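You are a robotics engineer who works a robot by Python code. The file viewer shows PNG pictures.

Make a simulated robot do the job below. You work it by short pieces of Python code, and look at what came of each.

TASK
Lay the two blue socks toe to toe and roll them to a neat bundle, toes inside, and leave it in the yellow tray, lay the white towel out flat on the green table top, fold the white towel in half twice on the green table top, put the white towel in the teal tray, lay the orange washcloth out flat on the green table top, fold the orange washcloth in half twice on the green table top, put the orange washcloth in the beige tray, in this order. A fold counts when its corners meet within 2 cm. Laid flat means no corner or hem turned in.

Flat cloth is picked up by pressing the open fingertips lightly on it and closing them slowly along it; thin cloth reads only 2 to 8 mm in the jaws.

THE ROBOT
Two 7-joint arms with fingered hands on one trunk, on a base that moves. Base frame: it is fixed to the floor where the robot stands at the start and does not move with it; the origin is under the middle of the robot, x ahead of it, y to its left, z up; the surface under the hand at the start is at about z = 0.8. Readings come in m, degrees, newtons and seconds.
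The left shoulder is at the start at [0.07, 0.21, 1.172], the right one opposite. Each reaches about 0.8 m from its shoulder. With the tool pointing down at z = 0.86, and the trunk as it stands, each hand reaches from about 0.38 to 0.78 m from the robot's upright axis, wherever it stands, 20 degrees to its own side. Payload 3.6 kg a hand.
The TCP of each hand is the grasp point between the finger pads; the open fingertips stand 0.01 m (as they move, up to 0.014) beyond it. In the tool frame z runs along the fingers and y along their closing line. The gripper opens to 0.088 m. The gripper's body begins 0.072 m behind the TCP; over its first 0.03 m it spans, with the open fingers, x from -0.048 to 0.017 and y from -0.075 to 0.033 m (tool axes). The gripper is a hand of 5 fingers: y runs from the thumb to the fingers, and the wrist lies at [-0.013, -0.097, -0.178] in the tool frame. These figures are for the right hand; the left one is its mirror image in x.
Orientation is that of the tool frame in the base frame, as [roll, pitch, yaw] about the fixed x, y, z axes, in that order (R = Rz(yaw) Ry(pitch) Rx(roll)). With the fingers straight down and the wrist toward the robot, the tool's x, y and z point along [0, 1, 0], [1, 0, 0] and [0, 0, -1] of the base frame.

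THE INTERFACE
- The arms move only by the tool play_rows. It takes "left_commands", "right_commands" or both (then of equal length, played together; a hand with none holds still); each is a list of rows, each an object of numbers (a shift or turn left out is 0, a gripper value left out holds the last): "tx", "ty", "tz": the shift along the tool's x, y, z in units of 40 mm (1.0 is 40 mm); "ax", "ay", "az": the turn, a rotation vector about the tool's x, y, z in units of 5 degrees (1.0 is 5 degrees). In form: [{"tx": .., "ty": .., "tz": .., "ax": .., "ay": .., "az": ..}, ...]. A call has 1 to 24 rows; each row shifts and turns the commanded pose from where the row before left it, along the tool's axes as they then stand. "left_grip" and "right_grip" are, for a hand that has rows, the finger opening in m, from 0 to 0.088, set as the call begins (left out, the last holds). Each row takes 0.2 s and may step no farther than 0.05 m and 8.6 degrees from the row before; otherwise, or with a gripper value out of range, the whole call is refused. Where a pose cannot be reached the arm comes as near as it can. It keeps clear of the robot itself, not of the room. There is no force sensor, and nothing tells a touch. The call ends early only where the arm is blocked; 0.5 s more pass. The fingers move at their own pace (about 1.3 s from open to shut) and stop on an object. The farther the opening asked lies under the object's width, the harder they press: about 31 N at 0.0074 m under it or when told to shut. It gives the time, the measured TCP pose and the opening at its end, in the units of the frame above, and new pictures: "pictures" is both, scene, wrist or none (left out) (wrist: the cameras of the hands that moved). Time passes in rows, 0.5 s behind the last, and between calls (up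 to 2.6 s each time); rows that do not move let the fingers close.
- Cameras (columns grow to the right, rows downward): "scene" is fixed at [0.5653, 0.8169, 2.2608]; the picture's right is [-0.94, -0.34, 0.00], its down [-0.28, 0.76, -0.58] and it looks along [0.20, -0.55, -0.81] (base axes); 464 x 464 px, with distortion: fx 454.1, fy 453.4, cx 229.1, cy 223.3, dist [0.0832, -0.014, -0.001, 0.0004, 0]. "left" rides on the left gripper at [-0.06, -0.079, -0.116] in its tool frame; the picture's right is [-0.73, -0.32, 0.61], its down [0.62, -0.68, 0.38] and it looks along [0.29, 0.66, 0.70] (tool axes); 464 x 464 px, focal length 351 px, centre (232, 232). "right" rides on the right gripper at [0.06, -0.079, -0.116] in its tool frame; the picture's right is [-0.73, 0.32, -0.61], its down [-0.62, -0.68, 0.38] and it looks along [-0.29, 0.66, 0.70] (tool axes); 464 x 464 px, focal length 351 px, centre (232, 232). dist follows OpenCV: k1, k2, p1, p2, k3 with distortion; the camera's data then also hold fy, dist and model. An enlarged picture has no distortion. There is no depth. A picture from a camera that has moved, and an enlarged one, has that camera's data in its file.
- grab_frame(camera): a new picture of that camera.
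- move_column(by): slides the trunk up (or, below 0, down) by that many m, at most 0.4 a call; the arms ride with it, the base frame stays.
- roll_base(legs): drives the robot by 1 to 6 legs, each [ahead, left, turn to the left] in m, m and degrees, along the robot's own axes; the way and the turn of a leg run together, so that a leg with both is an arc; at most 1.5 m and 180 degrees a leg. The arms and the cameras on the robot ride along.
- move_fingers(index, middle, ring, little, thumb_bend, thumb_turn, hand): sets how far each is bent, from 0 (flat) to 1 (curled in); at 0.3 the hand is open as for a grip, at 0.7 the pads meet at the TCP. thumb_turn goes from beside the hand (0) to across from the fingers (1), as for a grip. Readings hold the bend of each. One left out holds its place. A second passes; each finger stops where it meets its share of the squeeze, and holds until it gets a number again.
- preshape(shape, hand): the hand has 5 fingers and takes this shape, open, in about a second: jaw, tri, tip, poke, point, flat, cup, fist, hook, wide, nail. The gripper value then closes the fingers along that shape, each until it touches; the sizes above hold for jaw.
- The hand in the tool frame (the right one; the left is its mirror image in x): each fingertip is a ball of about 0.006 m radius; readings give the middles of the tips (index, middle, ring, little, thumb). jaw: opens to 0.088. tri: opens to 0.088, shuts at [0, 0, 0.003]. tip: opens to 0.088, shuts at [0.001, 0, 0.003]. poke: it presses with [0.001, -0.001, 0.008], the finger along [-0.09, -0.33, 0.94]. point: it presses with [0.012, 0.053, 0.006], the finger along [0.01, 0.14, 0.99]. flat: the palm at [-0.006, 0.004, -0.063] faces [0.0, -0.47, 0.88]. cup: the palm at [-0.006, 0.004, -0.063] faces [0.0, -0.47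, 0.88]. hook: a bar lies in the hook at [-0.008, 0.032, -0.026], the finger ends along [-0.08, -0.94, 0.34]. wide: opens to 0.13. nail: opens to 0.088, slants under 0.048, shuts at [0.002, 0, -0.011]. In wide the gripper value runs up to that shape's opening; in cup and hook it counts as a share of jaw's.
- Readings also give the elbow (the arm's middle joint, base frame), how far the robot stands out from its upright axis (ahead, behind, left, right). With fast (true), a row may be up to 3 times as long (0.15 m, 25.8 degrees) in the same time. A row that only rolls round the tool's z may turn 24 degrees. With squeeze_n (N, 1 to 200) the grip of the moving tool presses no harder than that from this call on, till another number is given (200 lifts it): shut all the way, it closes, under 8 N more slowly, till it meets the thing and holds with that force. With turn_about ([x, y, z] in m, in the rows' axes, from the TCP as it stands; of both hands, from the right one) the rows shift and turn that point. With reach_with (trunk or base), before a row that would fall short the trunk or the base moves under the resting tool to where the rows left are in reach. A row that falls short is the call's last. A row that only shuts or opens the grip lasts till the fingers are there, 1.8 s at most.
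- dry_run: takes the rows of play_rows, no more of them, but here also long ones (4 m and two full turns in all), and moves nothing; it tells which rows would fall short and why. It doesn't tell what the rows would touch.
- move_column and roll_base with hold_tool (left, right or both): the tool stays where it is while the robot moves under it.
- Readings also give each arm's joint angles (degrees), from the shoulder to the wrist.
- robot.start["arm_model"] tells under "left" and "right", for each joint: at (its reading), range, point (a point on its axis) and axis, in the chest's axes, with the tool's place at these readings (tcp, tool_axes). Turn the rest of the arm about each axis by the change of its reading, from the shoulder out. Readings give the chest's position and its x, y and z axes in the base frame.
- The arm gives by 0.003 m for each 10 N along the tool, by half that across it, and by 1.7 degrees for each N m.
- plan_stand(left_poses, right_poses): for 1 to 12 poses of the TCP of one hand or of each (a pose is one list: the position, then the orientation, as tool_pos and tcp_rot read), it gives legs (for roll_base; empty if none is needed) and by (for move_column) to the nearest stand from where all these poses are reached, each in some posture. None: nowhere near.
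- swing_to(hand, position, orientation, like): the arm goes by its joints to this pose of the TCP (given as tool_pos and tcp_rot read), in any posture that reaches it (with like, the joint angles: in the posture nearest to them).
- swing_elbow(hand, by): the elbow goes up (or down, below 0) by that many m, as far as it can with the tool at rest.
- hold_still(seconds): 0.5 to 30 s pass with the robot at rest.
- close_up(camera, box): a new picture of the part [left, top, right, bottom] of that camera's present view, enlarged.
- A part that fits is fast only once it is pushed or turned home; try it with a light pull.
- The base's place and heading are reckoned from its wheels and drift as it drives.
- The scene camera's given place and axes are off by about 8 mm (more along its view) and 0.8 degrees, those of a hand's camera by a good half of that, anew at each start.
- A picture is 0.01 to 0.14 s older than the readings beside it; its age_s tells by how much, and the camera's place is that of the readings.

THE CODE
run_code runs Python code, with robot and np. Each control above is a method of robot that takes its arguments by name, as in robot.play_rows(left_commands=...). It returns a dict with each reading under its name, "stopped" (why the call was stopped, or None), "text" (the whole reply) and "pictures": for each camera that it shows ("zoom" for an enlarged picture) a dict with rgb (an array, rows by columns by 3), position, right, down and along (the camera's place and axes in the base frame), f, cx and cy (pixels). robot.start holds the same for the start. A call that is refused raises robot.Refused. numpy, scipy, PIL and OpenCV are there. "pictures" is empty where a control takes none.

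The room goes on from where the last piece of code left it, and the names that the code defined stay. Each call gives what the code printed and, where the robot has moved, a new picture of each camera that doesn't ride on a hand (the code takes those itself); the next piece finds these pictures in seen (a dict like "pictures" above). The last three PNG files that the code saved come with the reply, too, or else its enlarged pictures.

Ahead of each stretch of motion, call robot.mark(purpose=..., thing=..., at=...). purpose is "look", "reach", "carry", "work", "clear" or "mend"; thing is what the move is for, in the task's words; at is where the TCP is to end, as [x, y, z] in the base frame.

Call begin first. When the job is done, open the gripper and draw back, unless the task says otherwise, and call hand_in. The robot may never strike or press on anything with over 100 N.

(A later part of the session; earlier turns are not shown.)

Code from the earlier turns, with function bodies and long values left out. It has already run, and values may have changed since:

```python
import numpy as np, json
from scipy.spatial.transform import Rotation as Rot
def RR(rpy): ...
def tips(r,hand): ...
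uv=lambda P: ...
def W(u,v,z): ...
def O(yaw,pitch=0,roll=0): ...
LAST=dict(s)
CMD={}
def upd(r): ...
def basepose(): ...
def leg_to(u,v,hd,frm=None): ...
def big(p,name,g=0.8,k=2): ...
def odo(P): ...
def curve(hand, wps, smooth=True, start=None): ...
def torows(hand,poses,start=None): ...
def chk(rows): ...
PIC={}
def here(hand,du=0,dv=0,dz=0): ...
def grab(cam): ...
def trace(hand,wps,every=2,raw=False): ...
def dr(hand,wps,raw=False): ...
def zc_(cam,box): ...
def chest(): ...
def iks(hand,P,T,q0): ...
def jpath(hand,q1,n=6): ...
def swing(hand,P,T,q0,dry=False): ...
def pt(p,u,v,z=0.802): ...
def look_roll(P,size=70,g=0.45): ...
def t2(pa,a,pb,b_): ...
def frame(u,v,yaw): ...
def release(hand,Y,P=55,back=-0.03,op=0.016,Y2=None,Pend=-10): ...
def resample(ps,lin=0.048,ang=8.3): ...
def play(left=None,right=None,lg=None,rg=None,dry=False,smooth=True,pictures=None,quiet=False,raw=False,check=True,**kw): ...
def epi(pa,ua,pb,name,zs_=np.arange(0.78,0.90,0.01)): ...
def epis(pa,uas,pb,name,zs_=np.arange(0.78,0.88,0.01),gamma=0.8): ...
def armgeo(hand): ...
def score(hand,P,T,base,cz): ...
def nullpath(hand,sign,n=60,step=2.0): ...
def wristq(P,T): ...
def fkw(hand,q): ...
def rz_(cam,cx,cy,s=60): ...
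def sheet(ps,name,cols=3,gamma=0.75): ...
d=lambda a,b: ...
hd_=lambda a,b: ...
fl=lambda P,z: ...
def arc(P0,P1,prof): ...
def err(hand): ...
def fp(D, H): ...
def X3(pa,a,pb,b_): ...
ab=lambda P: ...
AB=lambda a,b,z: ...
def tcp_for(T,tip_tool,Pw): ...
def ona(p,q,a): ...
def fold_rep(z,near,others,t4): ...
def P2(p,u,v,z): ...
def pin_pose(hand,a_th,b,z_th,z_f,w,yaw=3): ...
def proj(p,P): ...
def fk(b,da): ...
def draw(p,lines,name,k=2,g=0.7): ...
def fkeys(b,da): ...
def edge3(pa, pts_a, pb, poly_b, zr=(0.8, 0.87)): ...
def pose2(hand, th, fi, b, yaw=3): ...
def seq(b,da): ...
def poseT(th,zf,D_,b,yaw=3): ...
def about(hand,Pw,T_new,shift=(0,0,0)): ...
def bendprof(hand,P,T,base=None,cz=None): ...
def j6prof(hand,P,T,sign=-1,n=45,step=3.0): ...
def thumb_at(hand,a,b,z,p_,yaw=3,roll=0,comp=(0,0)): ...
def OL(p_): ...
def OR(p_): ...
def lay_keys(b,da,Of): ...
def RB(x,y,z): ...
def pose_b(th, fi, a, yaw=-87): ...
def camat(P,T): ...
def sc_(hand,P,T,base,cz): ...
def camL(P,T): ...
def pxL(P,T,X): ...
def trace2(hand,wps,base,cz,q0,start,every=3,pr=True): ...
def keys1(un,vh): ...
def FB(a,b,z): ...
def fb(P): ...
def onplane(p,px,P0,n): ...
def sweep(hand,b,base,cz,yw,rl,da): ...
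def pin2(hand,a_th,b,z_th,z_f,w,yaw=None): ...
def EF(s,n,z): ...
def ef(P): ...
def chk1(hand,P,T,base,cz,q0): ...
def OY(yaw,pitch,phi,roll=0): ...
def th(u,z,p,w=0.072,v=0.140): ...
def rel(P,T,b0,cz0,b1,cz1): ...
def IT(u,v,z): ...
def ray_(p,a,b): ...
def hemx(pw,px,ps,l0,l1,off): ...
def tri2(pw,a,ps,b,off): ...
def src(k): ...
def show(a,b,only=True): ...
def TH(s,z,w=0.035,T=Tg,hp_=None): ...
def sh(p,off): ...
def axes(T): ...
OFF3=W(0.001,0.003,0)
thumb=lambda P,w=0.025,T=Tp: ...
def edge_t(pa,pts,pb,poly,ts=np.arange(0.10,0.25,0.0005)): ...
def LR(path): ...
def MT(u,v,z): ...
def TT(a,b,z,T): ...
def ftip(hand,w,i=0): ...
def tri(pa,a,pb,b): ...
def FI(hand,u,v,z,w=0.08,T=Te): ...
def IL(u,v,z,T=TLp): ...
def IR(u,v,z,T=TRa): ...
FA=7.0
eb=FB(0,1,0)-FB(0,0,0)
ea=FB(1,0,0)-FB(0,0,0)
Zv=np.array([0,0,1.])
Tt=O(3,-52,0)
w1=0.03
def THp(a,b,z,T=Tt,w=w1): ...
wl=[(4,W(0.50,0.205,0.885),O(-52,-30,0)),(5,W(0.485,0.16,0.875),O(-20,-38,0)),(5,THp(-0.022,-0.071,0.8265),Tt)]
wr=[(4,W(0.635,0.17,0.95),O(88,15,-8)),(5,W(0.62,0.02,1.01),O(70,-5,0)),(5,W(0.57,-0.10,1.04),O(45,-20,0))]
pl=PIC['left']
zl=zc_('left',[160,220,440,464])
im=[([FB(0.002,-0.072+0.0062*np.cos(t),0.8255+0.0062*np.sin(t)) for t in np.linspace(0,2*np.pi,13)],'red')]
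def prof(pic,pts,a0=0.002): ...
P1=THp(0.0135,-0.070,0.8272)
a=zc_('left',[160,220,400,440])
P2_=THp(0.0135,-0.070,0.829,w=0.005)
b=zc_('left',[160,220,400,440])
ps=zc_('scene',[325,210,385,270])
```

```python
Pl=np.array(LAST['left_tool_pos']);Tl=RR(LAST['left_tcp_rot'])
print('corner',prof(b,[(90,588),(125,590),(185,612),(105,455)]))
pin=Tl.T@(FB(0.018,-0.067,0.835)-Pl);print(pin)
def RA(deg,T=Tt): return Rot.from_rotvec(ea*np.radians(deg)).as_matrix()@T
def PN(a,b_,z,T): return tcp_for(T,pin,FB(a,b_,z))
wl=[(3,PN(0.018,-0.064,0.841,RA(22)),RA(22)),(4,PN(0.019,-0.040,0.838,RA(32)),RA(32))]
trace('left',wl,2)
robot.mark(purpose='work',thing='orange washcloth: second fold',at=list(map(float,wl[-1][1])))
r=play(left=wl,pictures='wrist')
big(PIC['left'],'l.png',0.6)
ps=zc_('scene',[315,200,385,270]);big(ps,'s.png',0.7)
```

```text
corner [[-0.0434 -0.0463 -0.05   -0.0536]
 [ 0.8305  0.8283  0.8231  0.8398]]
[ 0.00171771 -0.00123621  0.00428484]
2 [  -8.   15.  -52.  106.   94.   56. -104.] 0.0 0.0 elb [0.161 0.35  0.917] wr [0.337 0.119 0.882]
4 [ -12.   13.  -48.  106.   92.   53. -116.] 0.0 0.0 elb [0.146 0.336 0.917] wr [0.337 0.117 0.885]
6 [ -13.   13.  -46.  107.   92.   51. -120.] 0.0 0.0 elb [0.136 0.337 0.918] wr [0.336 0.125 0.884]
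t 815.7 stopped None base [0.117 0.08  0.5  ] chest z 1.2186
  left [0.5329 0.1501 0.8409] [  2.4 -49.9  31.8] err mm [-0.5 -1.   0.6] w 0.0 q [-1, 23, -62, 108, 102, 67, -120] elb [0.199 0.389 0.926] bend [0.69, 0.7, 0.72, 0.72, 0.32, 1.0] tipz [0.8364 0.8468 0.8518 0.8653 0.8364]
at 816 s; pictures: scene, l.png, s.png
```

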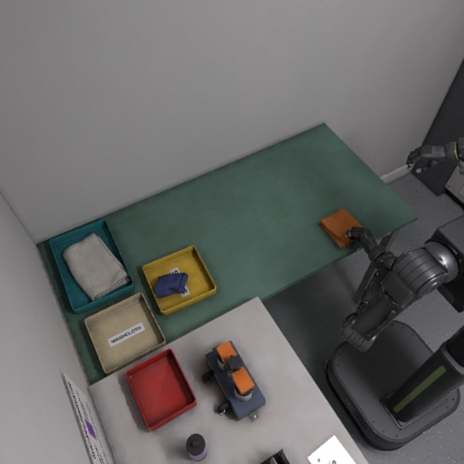

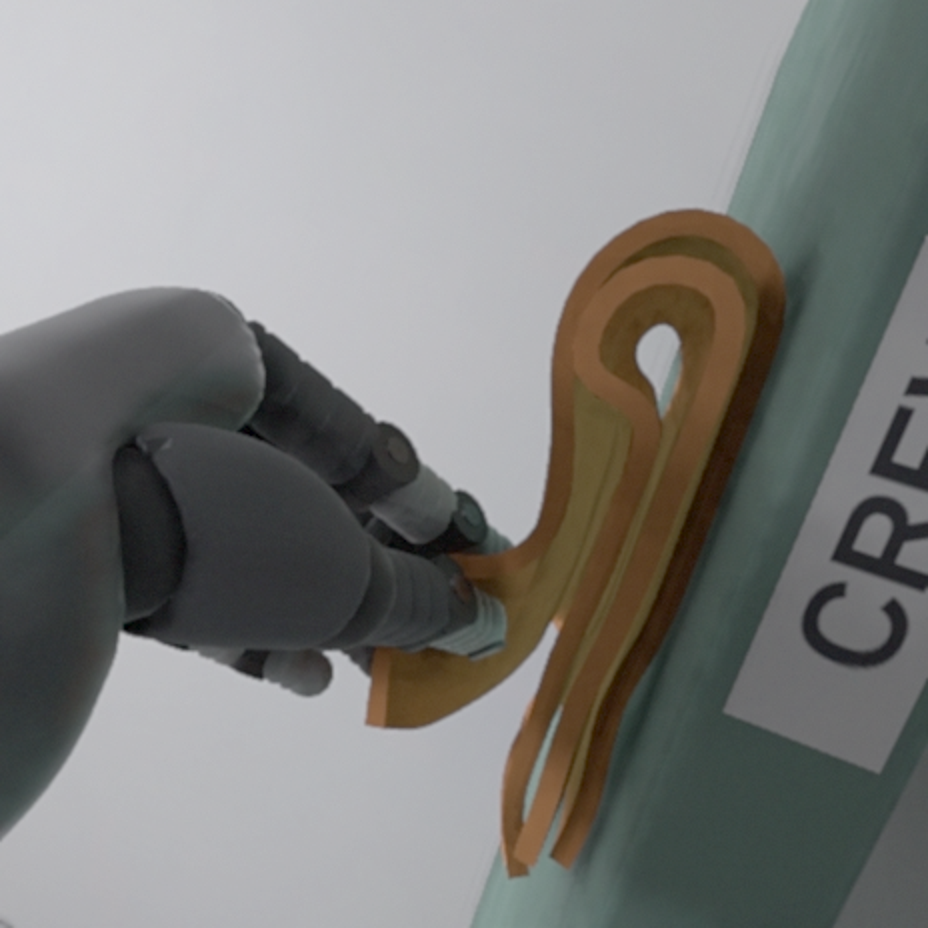

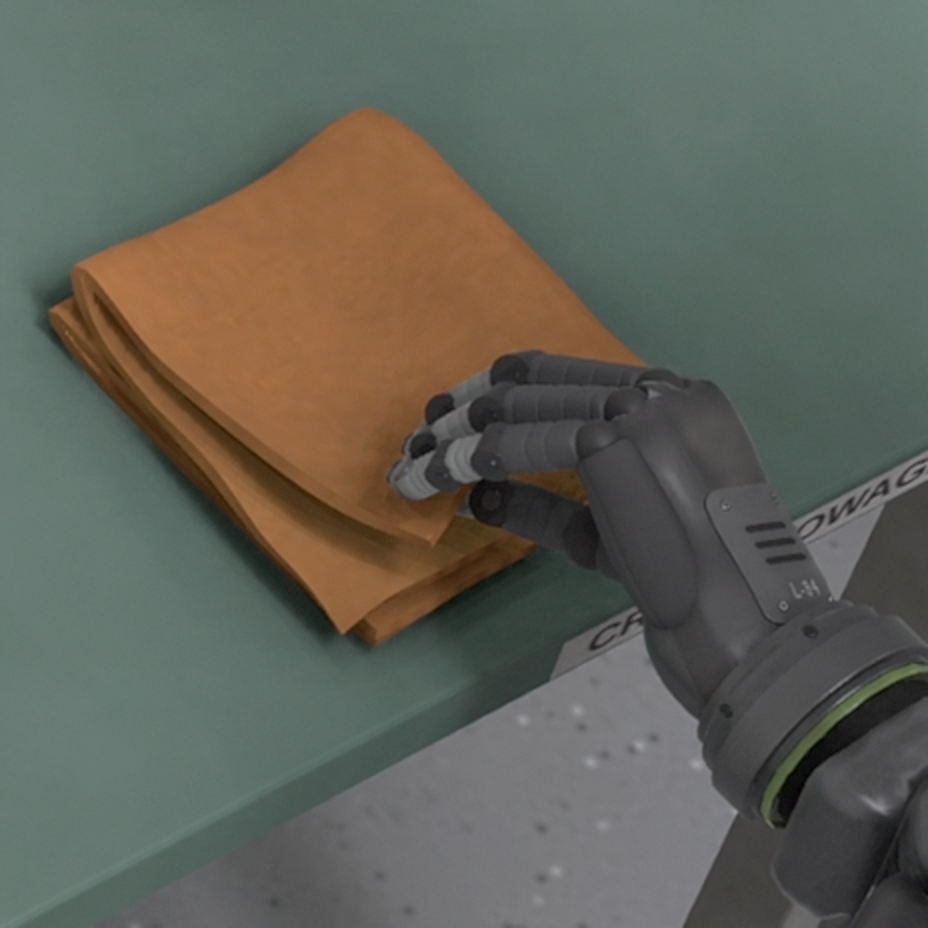

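```python
pl=PIC['left'];s0=sh(ps,OFF3)
X,e=tri(pl,(375,727),s0,(433,545));print('C',fb(X),e)
for nm,a,b_ in[('NL',(568,870),(376,645)),('TL',(530,870),(371,622)),('TR',(512,878),(343,634))]:
    X,e=tri(pl,a,s0,b_);print(nm,fb(X),e)
top=[(690,222),(625,240),(580,290),(564,350),(562,430),(553,500),(530,555),(490,568),(450,568),(400,600),(380,655),(375,727)]
Q=prof(pl,top,0.001).T;print(Q.T);L=np.linalg.norm(np.diff(Q,axis=0),axis=1).cumsum();print(L)
print('ends',prof(pl,[(562,865),(525,866),(518,877)],0.002),prof(pl,[(518,877)],0.008))
print('far',fb(P2(s0,50,312,0.81)),fb(P2(s0,76,266,0.828)))
```

```text
C [ 0.0029 -0.0145  0.8459] 0.0017
NL [ 0.0031 -0.0041  0.8026] 0.0007
TL [ 0.0053 -0.0015  0.8103] 0.0038
TR [0.0083 0.006  0.8114] 0.0008
[[-0.1215 -0.1161 -0.1062 -0.0956 -0.0823 -0.07   -0.0591 -0.0542 -0.0515
  -0.0422 -0.0304 -0.0164]
 [ 0.8209  0.8301  0.8347  0.8341  0.8299  0.8275  0.8282  0.8344  0.8414
   0.8487  0.8492  0.8459]]
[0.01066771 0.02158421 0.03220118 0.04614858 0.05868054 0.06960299
 0.07750552 0.08500819 0.09683105 0.10864164 0.12302531]
ends [[-5.600e-03 -2.300e-03  4.000e-04]
 [ 8.043e-01  8.105e-01  8.110e-01]] [[0.0047]
 [0.8106]]
far [ 0.1399 -0.0036  0.81  ] [ 0.1397 -0.01    0.828 ]
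at 816 s; pictures: none, as the robot has not moved
```

```python
T5=RA(20);P5=PN(0.0195,-0.0335,0.8325,T5)
r=play(left=[(3,P5,T5)],pictures='wrist');a=PIC['left']
big(a,'a.png',0.6)
print([fb(t).tolist() for t in tips(LAST,'left')])
```

```text
t 816.8 stopped None base [0.117 0.08  0.5  ] chest z 1.219
  left [0.5346 0.1575 0.8366] [  2.6 -50.6  20.1] err mm [ 1.6 -0.6  1.2] w 0.0 q [-1, 26, -61, 108, 101, 66, -105] elb [0.196 0.399 0.931] bend [0.69, 0.7, 0.72, 0.72, 0.32, 1.0] tipz [0.8336 0.841  0.8433 0.8548 0.831 ]
[[0.023, -0.0449, 0.8336], [0.0249, -0.029, 0.841], [0.019, -0.0154, 0.8433], [0.0132, -0.0045, 0.8548], [0.0179, -0.0322, 0.831]]
at 817 s; pictures: scene, a.png
```

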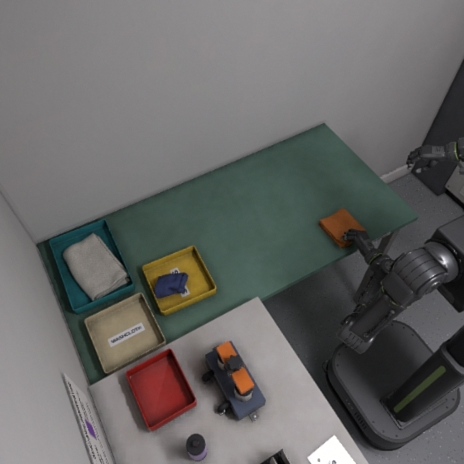

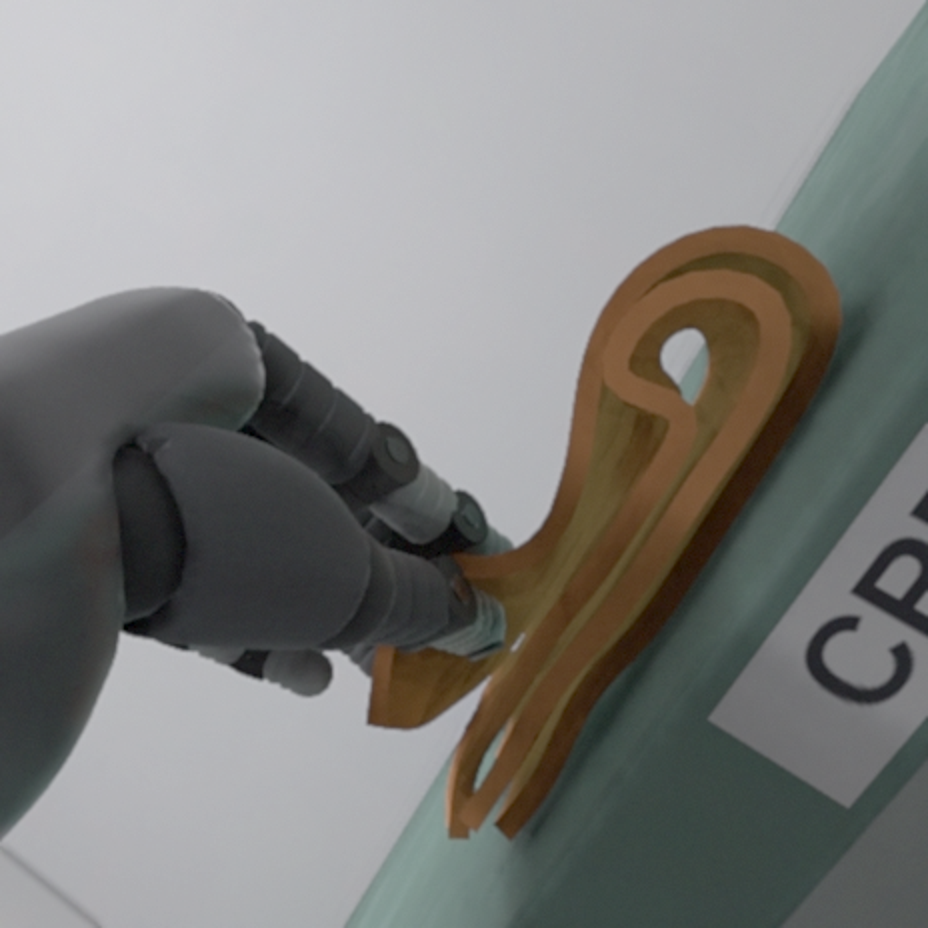

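```python
PL,TL=CMD['left']
P6=PL+0.006*TL[:,1]
wl=[(2,P6,TL),(4,P6+0.012*eb-0.028*ea-0.002*Zv,TL),(3,P6+0.012*eb-0.05*ea+0.008*Zv,RA(8))]
robot.mark(purpose='clear',thing='orange washcloth',at=list(map(float,wl[-1][1])))
r=play(left=wl,lg=0.022,squeeze_n=200,pictures='wrist')
big(PIC['left'],'l.png',0.6)
ps=zc_('scene',[315,200,385,270]);big(ps,'s.png',0.7)
```

```text
t 819.0 stopped None base [0.117 0.08  0.5  ] chest z 1.2186
  left [0.4874 0.1642 0.8487] [  2.8 -51.4   8.1] err mm [1.5 1.6 1. ] w 0.0237 q [-10, 29, -60, 115, 95, 66, -93] elb [0.151 0.417 0.942] bend [0.6, 0.6, 0.6, 0.6, 0.59, 1.0] tipz [0.8593 0.8609 0.8651 0.8753 0.8334]
at 819 s; pictures: scene, l.png, s.png
```

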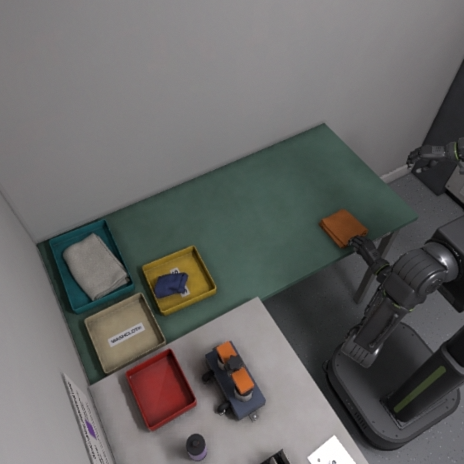

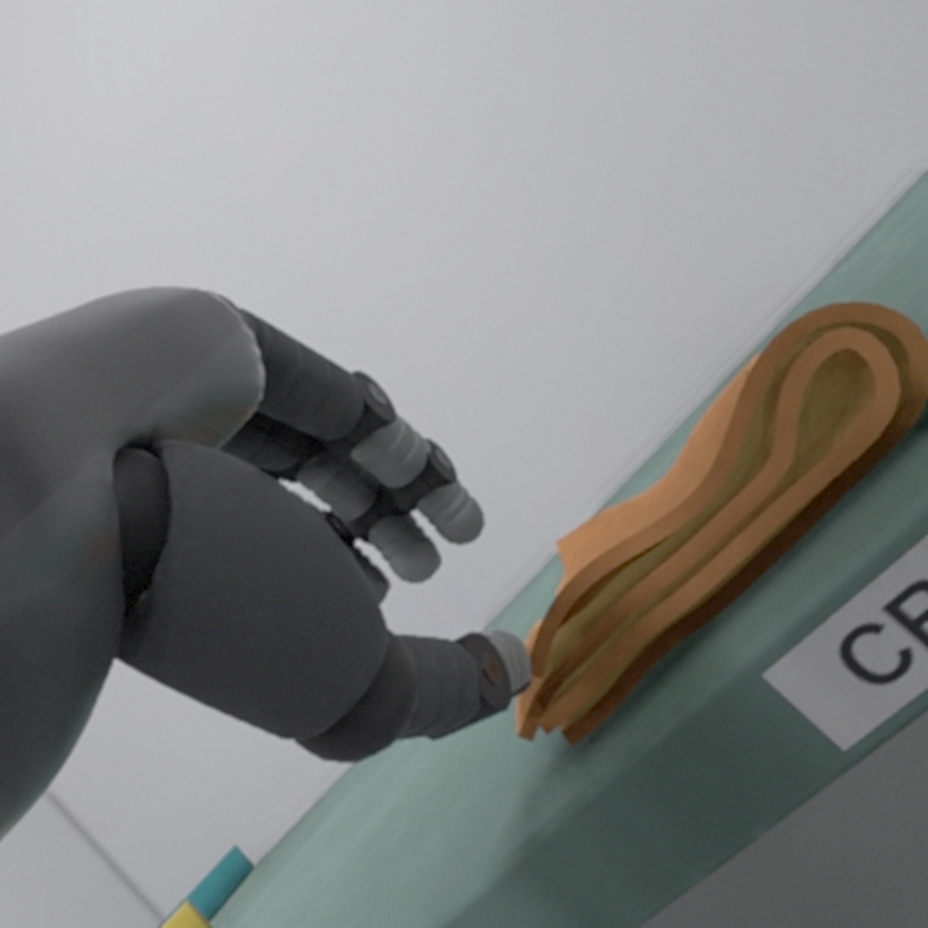

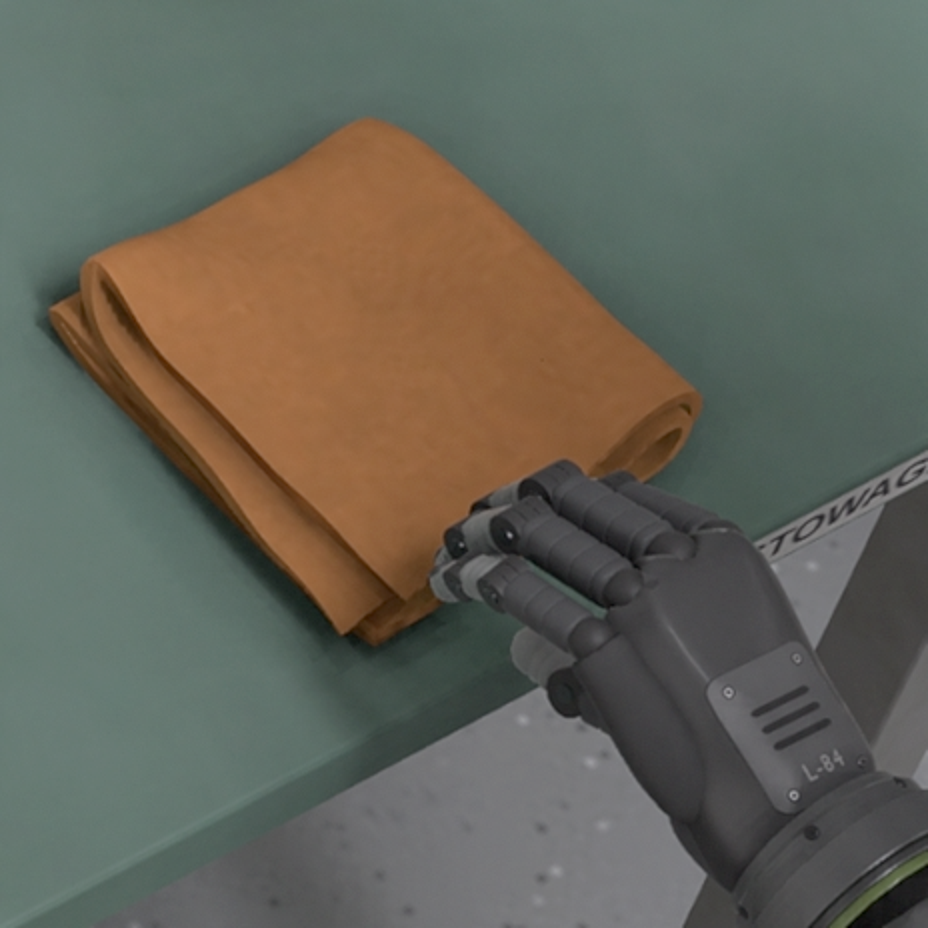

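```python
pl=PIC['left'];s0=sh(ps,OFF3)
zl=zc_('left',[240,270,350,380]);big(zl,'a.png',0.6)
za=zc_('scene',[334,238,354,258]);big(za,'b.png',0.6);sa_=sh(za,OFF3)
```

```text
at 819 s; pictures: a.png, b.png
```

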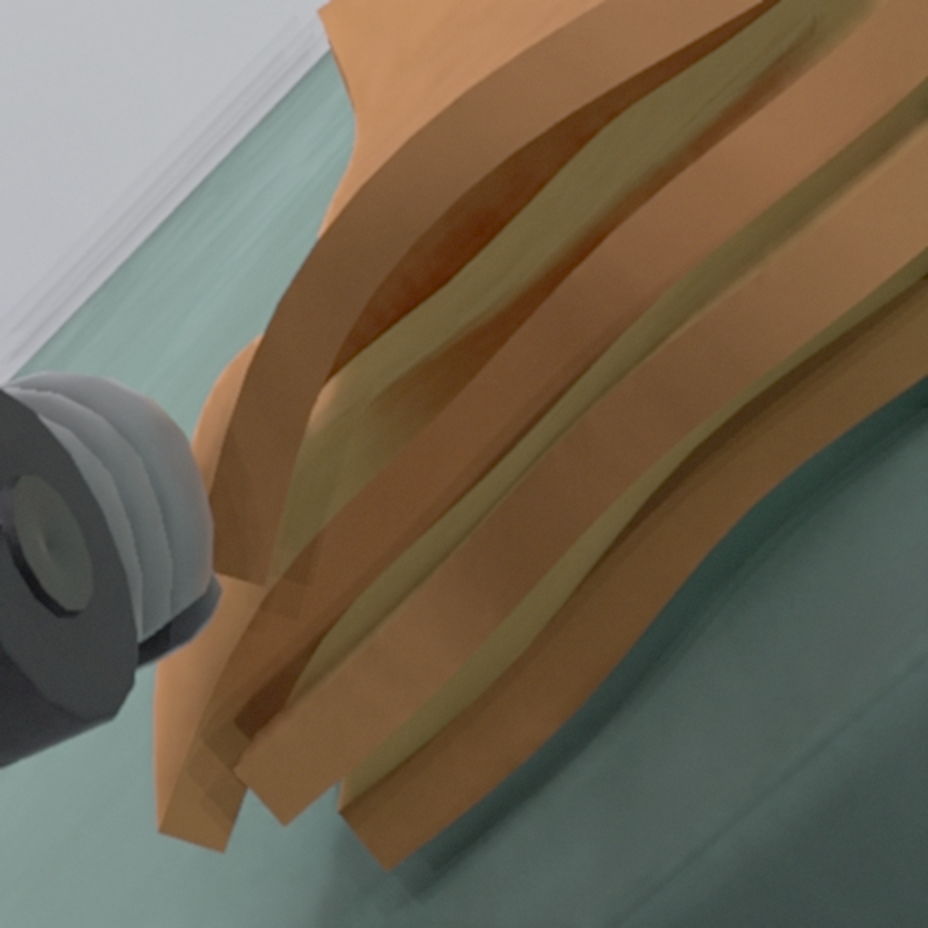

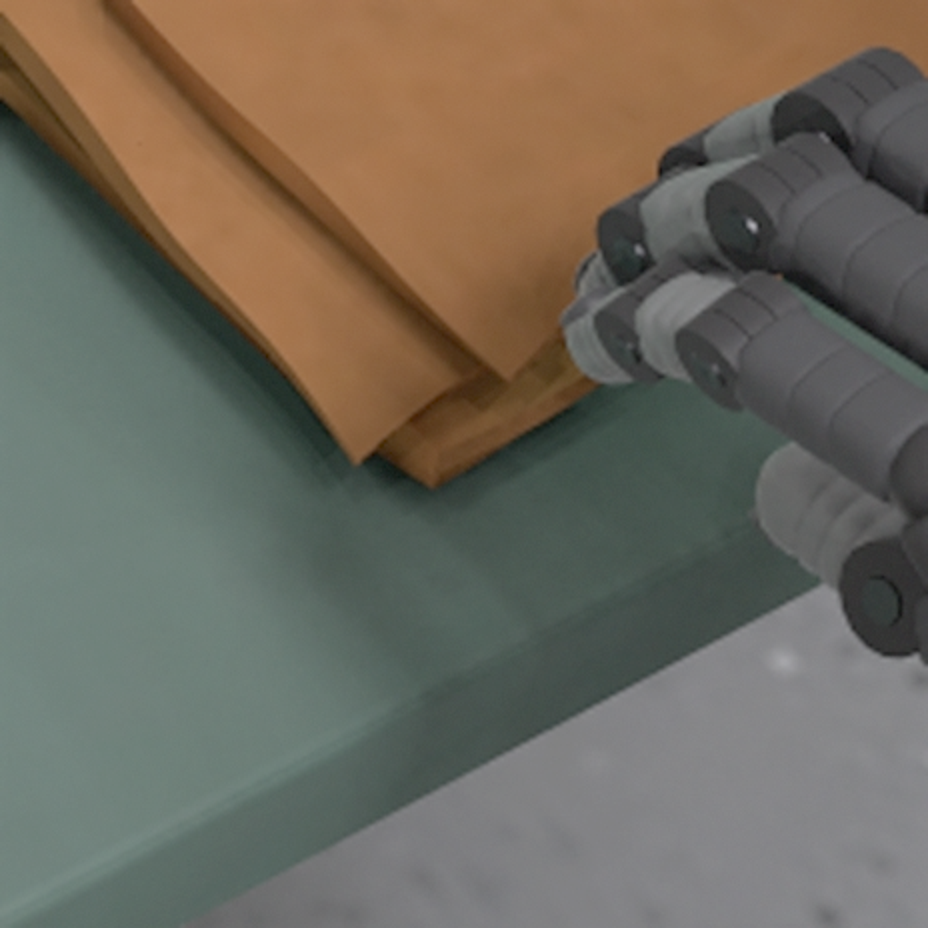

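```python
import itertools
C4={}
for nm,a,b_ in[('BL',(390,870),(433,488)),('TL',(240,770),(432,450)),('TR',(160,830),(358,462)),('BR',(212,572),(507,379))]:
    X,e=tri(zl,a,sa_,b_);C4[nm]=X;print(nm,fb(X),e)
for p,q in itertools.combinations(C4,2): dd=C4[p]-C4[q];print(p,q,'xy %.1f  3D %.1f mm'%(1000*np.linalg.norm(dd[:2]),1000*np.linalg.norm(dd)))
print('loop',prof(pl,[(850,303),(925,345),(760,355),(700,490),(600,565),(560,610)],0.001))
print('corners',uv(P2(s0,50,312,0.81)),uv(P2(s0,85,262,0.828)),uv(P2(s0,365,118,0.828)),uv(P2(s0,703,402,0.82)))
```

```text
BL [ 0.0037 -0.0048  0.8017] 0.0023
TL [ 0.0043 -0.0024  0.8118] 0.0024
TR [0.0083 0.0058 0.8117] 0.0024
BR [ 0.0028 -0.0108  0.8214] 0.0023
BL TL xy 2.4  3D 10.3 mm
BL TR xy 11.5  3D 15.2 mm
BL BR xy 6.1  3D 20.6 mm
TL TR xy 9.2  3D 9.2 mm
TL BR xy 8.5  3D 12.8 mm
TR BR xy 17.5  3D 20.0 mm
loop [[-0.1242 -0.1271 -0.1042 -0.0735 -0.0448 -0.0299]
 [ 0.8301  0.8129  0.8363  0.8249  0.8292  0.8285]]
corners [0.651 0.205 0.81 ] [0.652 0.196 0.828] [0.654 0.093 0.828] [0.528 0.066 0.82 ]
at 819 s; pictures: none, as the robot has not moved
```

```python
Tc_=O(FA-3,-46,0);wc=0.08
def FL(a,b_,z,T=Tc_,w=wc): return tcp_for(T,ftip('left',w),FB(a,b_,z))
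for a_,b_ in[(0.016,-0.046),(0.02,-0.033)]:
    P=FL(a_,b_,0.828);print(uv(P),'thumb',uv(P+Tc_@np.array([0,-0.0462,0.001])))
wl=[(4,FL(0.0,-0.044,0.872),O(FA-4,-48,3)),(3,FL(0.016,-0.046,0.843),Tc_),(2,FL(0.016,-0.046,0.8272),Tc_),(4,FL(0.02,-0.033,0.8272),Tc_),(2,FL(0.021,-0.03,0.842),Tc_)]
trace('left',wl,3);play(left=wl,dry=True)
print([uv(P+T@np.array([0,-0.0462,0.001])).tolist() for P,T in curve('left',wl)])
```

```text
[0.499 0.151 0.797] thumb [0.468 0.149 0.763]
[0.501 0.164 0.797] thumb [0.47  0.162 0.763]
3 [-20.  20. -48. 115.  91.  54. -93.] 0.0 0.0 elb [0.104 0.376 0.934] wr [0.285 0.151 0.888]
6 [-20.  17. -44. 111.  91.  50. -89.] 0.0 0.0 elb [0.103 0.36  0.93 ] wr [0.299 0.15  0.874]
9 [-19.  15. -43. 105.  88.  49. -83.] 0.0 0.0 elb [0.107 0.352 0.928] wr [0.303 0.15  0.85 ]
12 [-20.  16. -42. 105.  88.  48. -83.] 0.0 0.0 elb [0.104 0.357 0.929] wr [0.305 0.16  0.85 ]
15 [-21.  17. -40. 109.  91.  47. -86.] 0.0 0.0 elb [0.099 0.361 0.932] wr [0.306 0.166 0.865]
15 rows: every row is in reach
[[0.455, 0.161, 0.811], [0.454, 0.156, 0.81], [0.453, 0.153, 0.808], [0.453, 0.151, 0.806], [0.456, 0.15, 0.799], [0.464, 0.15, 0.788], [0.468, 0.149, 0.778], [0.468, 0.149, 0.768], [0.468, 0.149, 0.762], [0.468, 0.15, 0.762], [0.469, 0.154, 0.762], [0.469, 0.159, 0.762], [0.47, 0.162, 0.762], [0.47, 0.164, 0.767], [0.471, 0.165, 0.777]]
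at 819 s; pictures: scene
```

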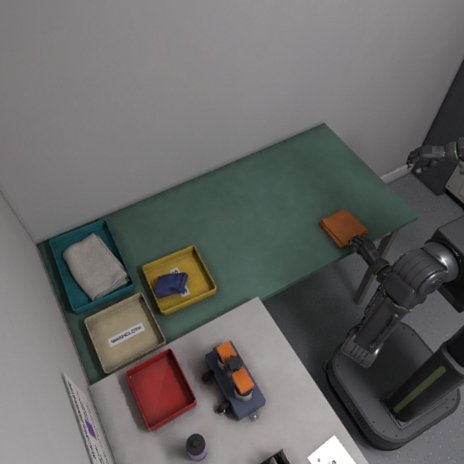

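```python
robot.mark(purpose='work',thing='orange washcloth: second fold',at=list(map(float,wl[3][1])))
r=play(left=wl[:4],lg=wc,pictures='wrist');a=zc_('left',[180,170,420,410]);print([fb(t).tolist() for t in tips(LAST,'left')])
big(a,'a.png',0.6)
za=zc_('scene',[330,232,360,262]);big(za,'b.png',0.6)
```

```text
t 822.1 stopped None base [0.117 0.08  0.5  ] chest z 1.2186
  left [0.5004 0.1652 0.7976] [  3.8 -46.4  -0.1] err mm [-1.   0.9  1.5] w 0.0804 q [-9, 26, -58, 106, 98, 63, -81] elb [0.16  0.403 0.935] bend [0.33, 0.34, 0.34, 0.34, 0.33, 0.97] tipz [0.8287 0.8284 0.8308 0.8405 0.7621]
[[0.0188, -0.032, 0.8287], [0.0198, -0.0165, 0.8284], [0.0183, -0.0049, 0.8308], [0.0075, 0.0096, 0.8405], [-0.0462, -0.0237, 0.7621]]
at 822 s; pictures: scene, a.png, b.png
```

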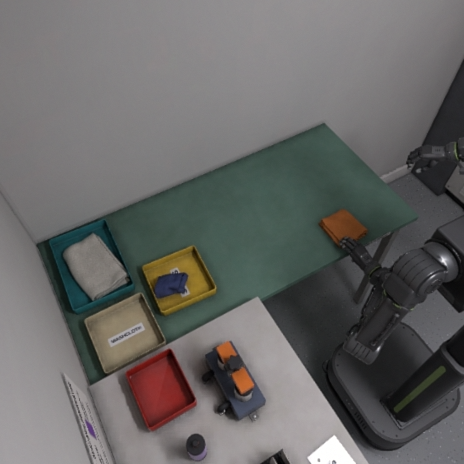

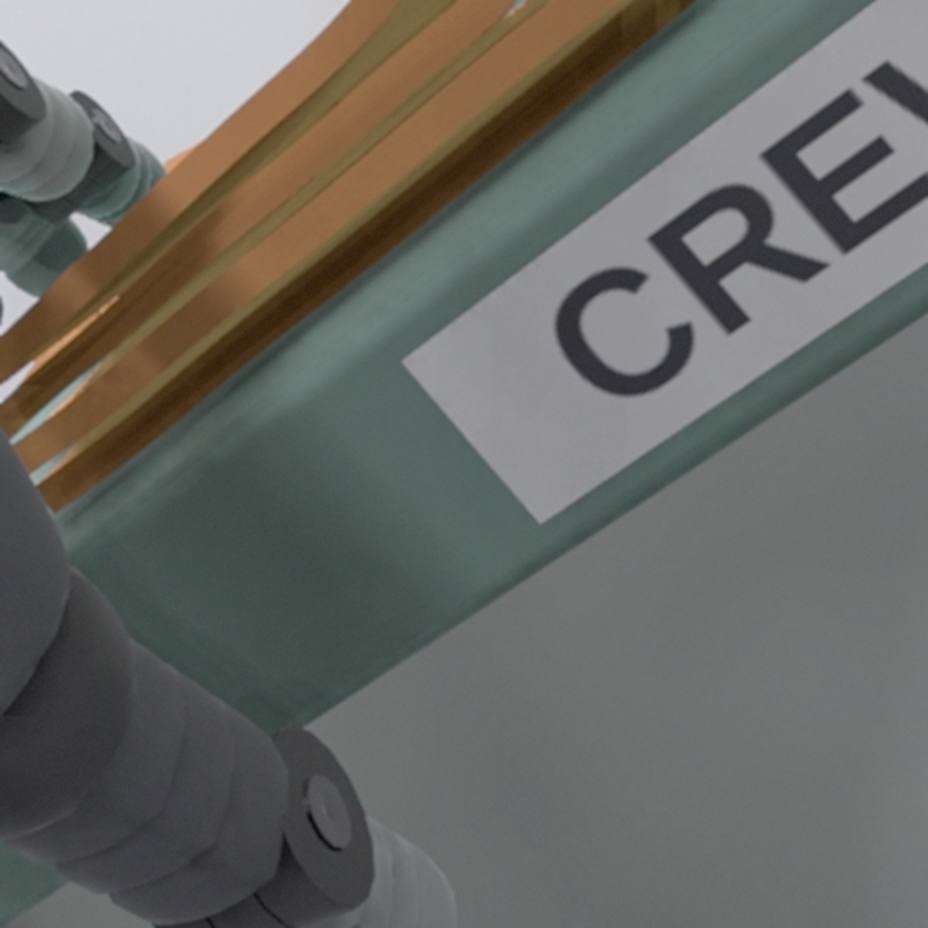

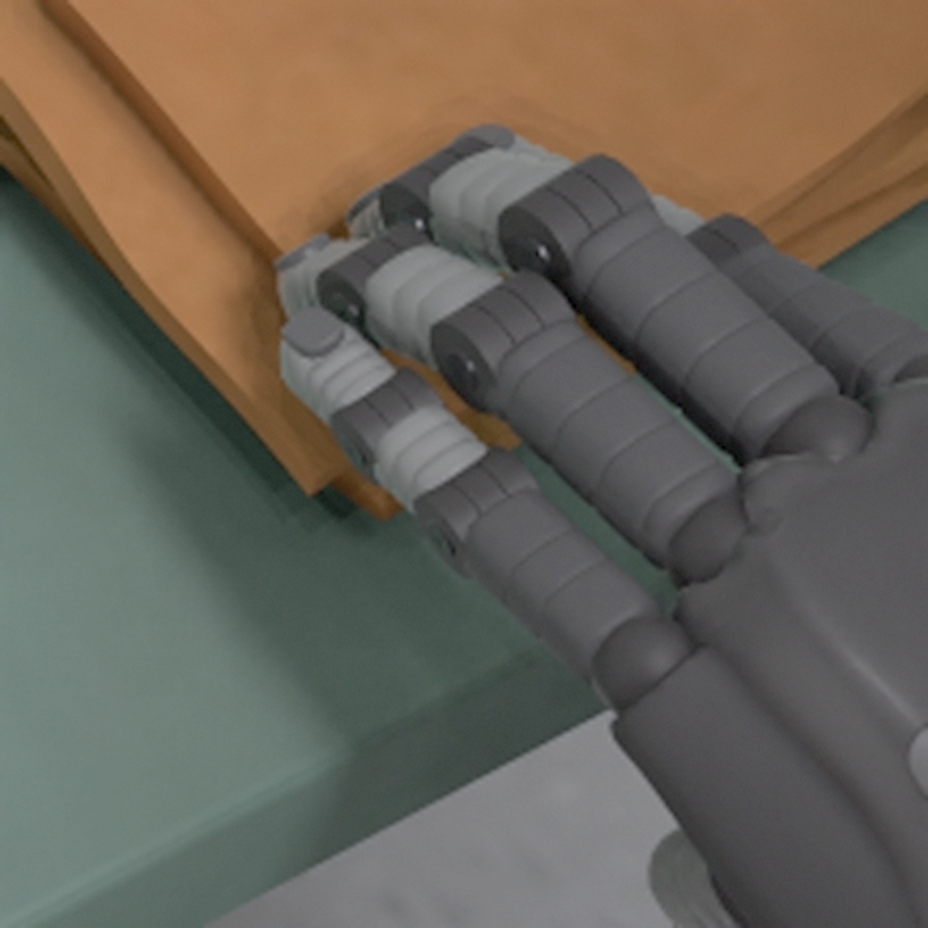

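```python
wl=[(2,FL(0.02,-0.033,0.842),Tc_),(3,FL(0.018,-0.052,0.858),Tc_)]
robot.mark(purpose='clear',thing='orange washcloth',at=list(map(float,wl[-1][1])))
r=play(left=wl,pictures='wrist');zl=zc_('left',[170,250,330,410]);big(zl,'a.png',0.6)
za=zc_('scene',[334,238,354,258]);big(za,'b.png',0.6);sa_=sh(za,OFF3)
ps=zc_('scene',[315,200,385,270]);big(ps,'s.png',0.7)
```

```text
t 823.6 stopped None base [0.117 0.08  0.5  ] chest z 1.2186
  left [0.5013 0.1453 0.828 ] [  3.8 -46.4  -0. ] err mm [-0.4  0.1  1.1] w 0.0804 q [-9, 24, -58, 112, 100, 64, -89] elb [0.159 0.396 0.93 ] bend [0.33, 0.34, 0.34, 0.34, 0.33, 0.97] tipz [0.8591 0.8588 0.8612 0.8709 0.7925]
at 824 s; pictures: scene, a.png, b.png, s.png
```

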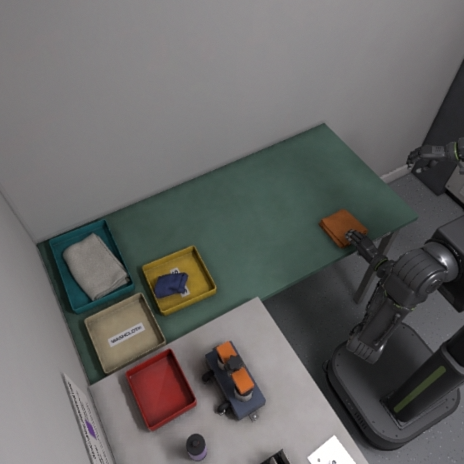

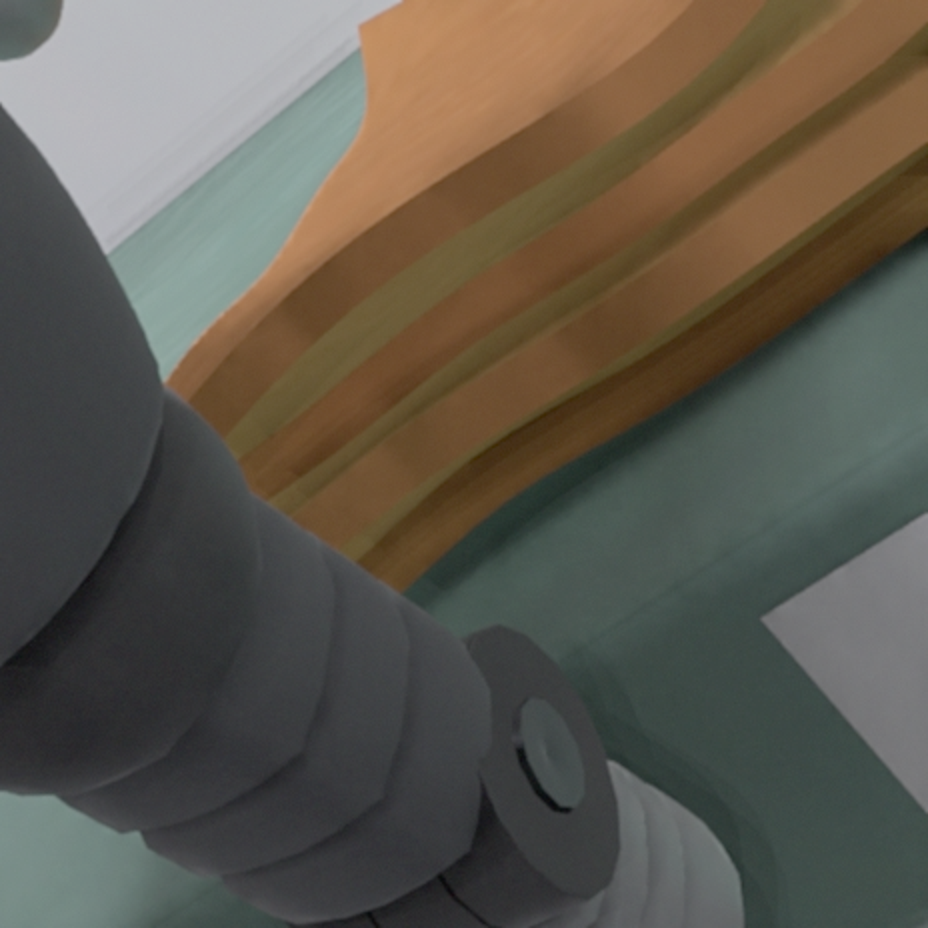

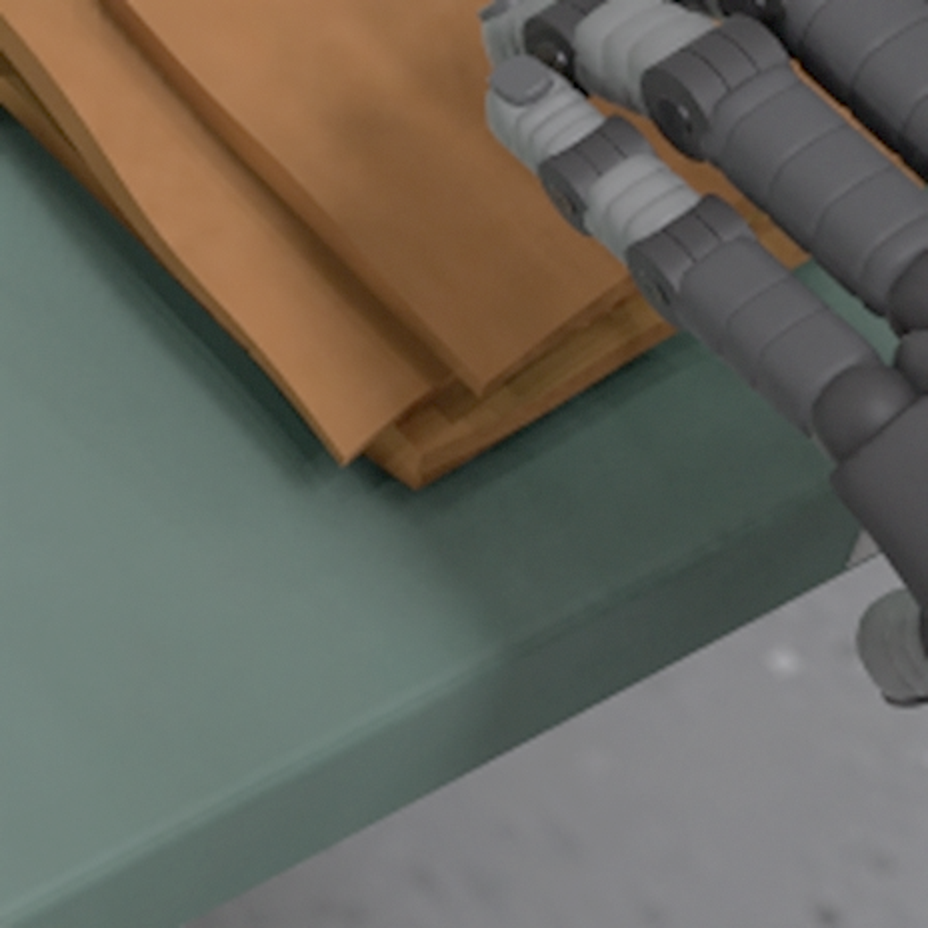

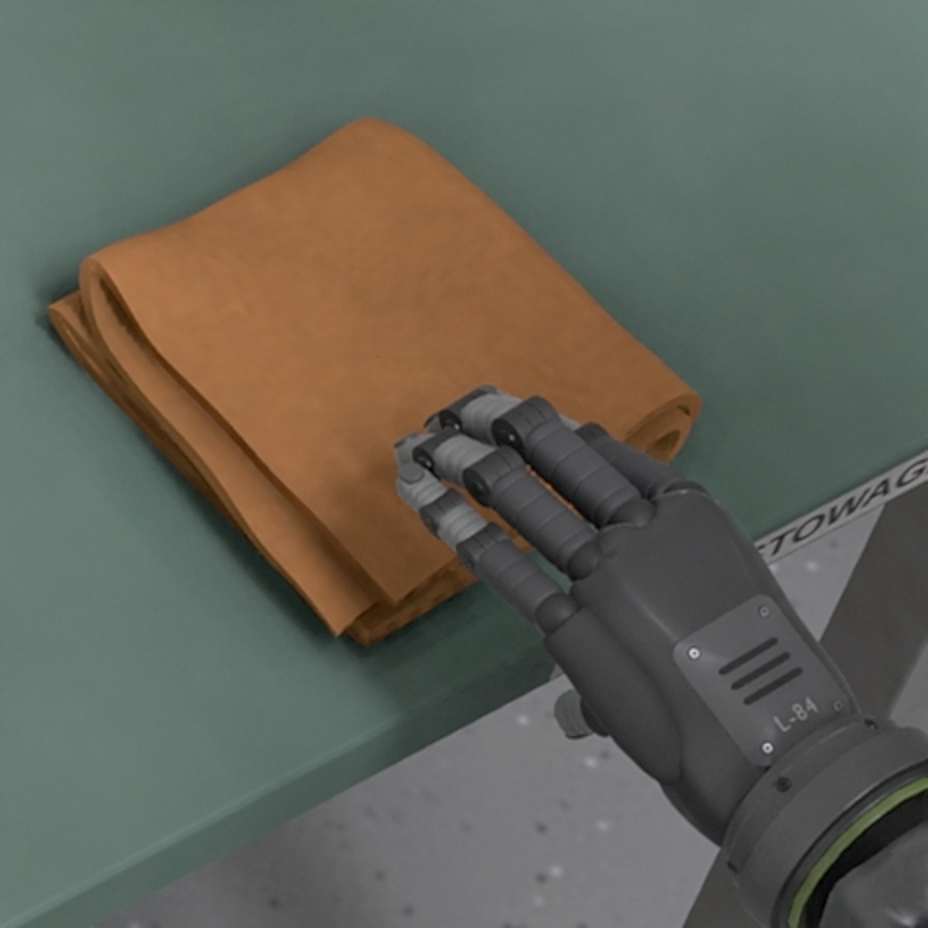

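```python
C4={n:P2(sa_,*p,z) for n,p,z in[('BL',(415,490),0.8017),('TL',(412,452),0.8118),('TR',(345,465),0.8117),('BR',(481,395),0.8215)]}
for p,q in itertools.combinations(C4,2): dd=C4[p]-C4[q];print(p,q,'xy %.1f  3D %.1f mm'%(1000*np.linalg.norm(dd[:2]),1000*np.linalg.norm(dd)))
print({k:uv(v).tolist() for k,v in C4.items()})
it=np.array(LAST['left_fingertips'])[0];tht=np.array(LAST['left_fingertips'])[4]
def FW(u,v,z,T): return tcp_for(T,it,W(u,v,z))
Ta_=O(4,-42,0);Tb_=O(1,-55,0);Tc2=O(0,-70,0)
v0=0.158
wl=[(3,FW(0.546,v0,0.838,Ta_),Ta_),(2,FW(0.549,v0,0.8205,Ta_),Ta_),(4,FW(0.52,v0,0.8205,Tb_),Tb_),(4,FW(0.492,v0,0.8205,Tc2),Tc2)]
print([uv(P+T@tht).tolist() for P,T in curve('left',wl)])
trace('left',wl,2);play(left=wl,dry=True)
```

```text
BL TL xy 2.7  3D 10.4 mm
BL TR xy 11.0  3D 14.9 mm
BL BR xy 4.2  3D 20.2 mm
TL TR xy 8.4  3D 8.4 mm
TL BR xy 6.8  3D 11.9 mm
TR BR xy 15.2  3D 18.1 mm
{'BL': [0.516, 0.191, 0.802], 'TL': [0.517, 0.194, 0.812], 'TR': [0.519, 0.202, 0.812], 'BR': [0.515, 0.187, 0.821]}
[[0.472, 0.15, 0.788], [0.474, 0.156, 0.783], [0.476, 0.158, 0.777], [0.478, 0.158, 0.767], [0.479, 0.158, 0.759], [0.478, 0.159, 0.755], [0.474, 0.16, 0.751], [0.469, 0.161, 0.748], [0.465, 0.162, 0.745], [0.463, 0.162, 0.742], [0.461, 0.162, 0.739], [0.46, 0.163, 0.736], [0.459, 0.163, 0.733]]
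2 [-15.  21. -48. 111. 101.  54. -92.] 0.0 0.0 elb [0.13  0.379 0.929] wr [0.314 0.157 0.879]
4 [-16.  18. -44. 108. 100.  50. -91.] 0.0 0.0 elb [0.123 0.368 0.927] wr [0.32  0.16  0.867]
6 [-17.  18. -44. 104.  92.  49. -83.] 0.0 0.0 elb [0.121 0.365 0.927] wr [0.315 0.162 0.846]
8 [-18.  19. -46.  99.  78.  52. -70.] 0.0 0.0 elb [0.117 0.371 0.93 ] wr [0.297 0.169 0.82 ]
10 [-18.  19. -47.  93.  66.  56. -58.] 0.0 0.0 elb [0.115 0.369 0.929] wr [0.284 0.173 0.792]
12 [-19.  16. -44.  86.  52.  62. -47.] 0.0 0.0 elb [0.111 0.353 0.927] wr [0.276 0.175 0.763]
13 rows: every row is in reach
at 824 s; pictures: scene
```

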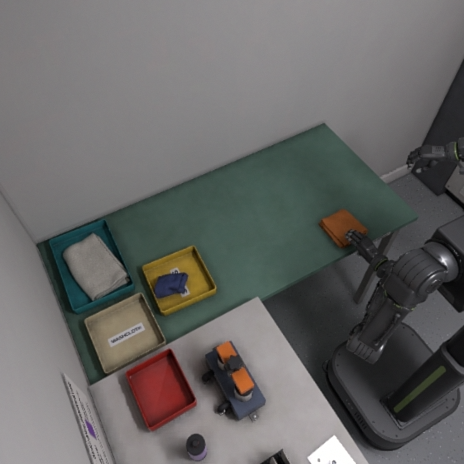

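```python
robot.hold_still(seconds=1.0)
wl=[(3,FW(0.547,v0,0.838,Ta_),Ta_),(2,FW(0.551,v0,0.8200,Ta_),Ta_),(4,FW(0.523,v0,0.8200,O(2,-53,0)),O(2,-53,0)),(4,FW(0.496,v0,0.8200,O(0,-66,0)),O(0,-66,0))]
robot.mark(purpose='reach',thing='orange washcloth',at=list(map(float,wl[-1][1])))
r=play(left=wl,pictures='wrist',smooth=False)
print([uv(t).tolist() for t in tips(LAST,'left')])
big(PIC['left'],'l.png',0.6)
ps=zc_('scene',[320,205,390,275]);big(ps,'s.png',0.7)
```

```text
t 827.8 stopped None base [0.117 0.08  0.5  ] chest z 1.2187
  left [0.4766 0.1637 0.7803] [ -0.5 -66.4  -0.1] err mm [2.1 0.7 1. ] w 0.0791 q [-9, 23, -61, 86, 67, 72, -54] elb [0.157 0.391 0.929] bend [0.34, 0.34, 0.33, 0.34, 0.33, 0.97] tipz [0.8203 0.8202 0.8227 0.8275 0.7362]
[[0.497, 0.16, 0.82], [0.497, 0.172, 0.82], [0.495, 0.187, 0.823], [0.481, 0.2, 0.828], [0.459, 0.164, 0.736]]
at 828 s; pictures: scene, l.png, s.png
```

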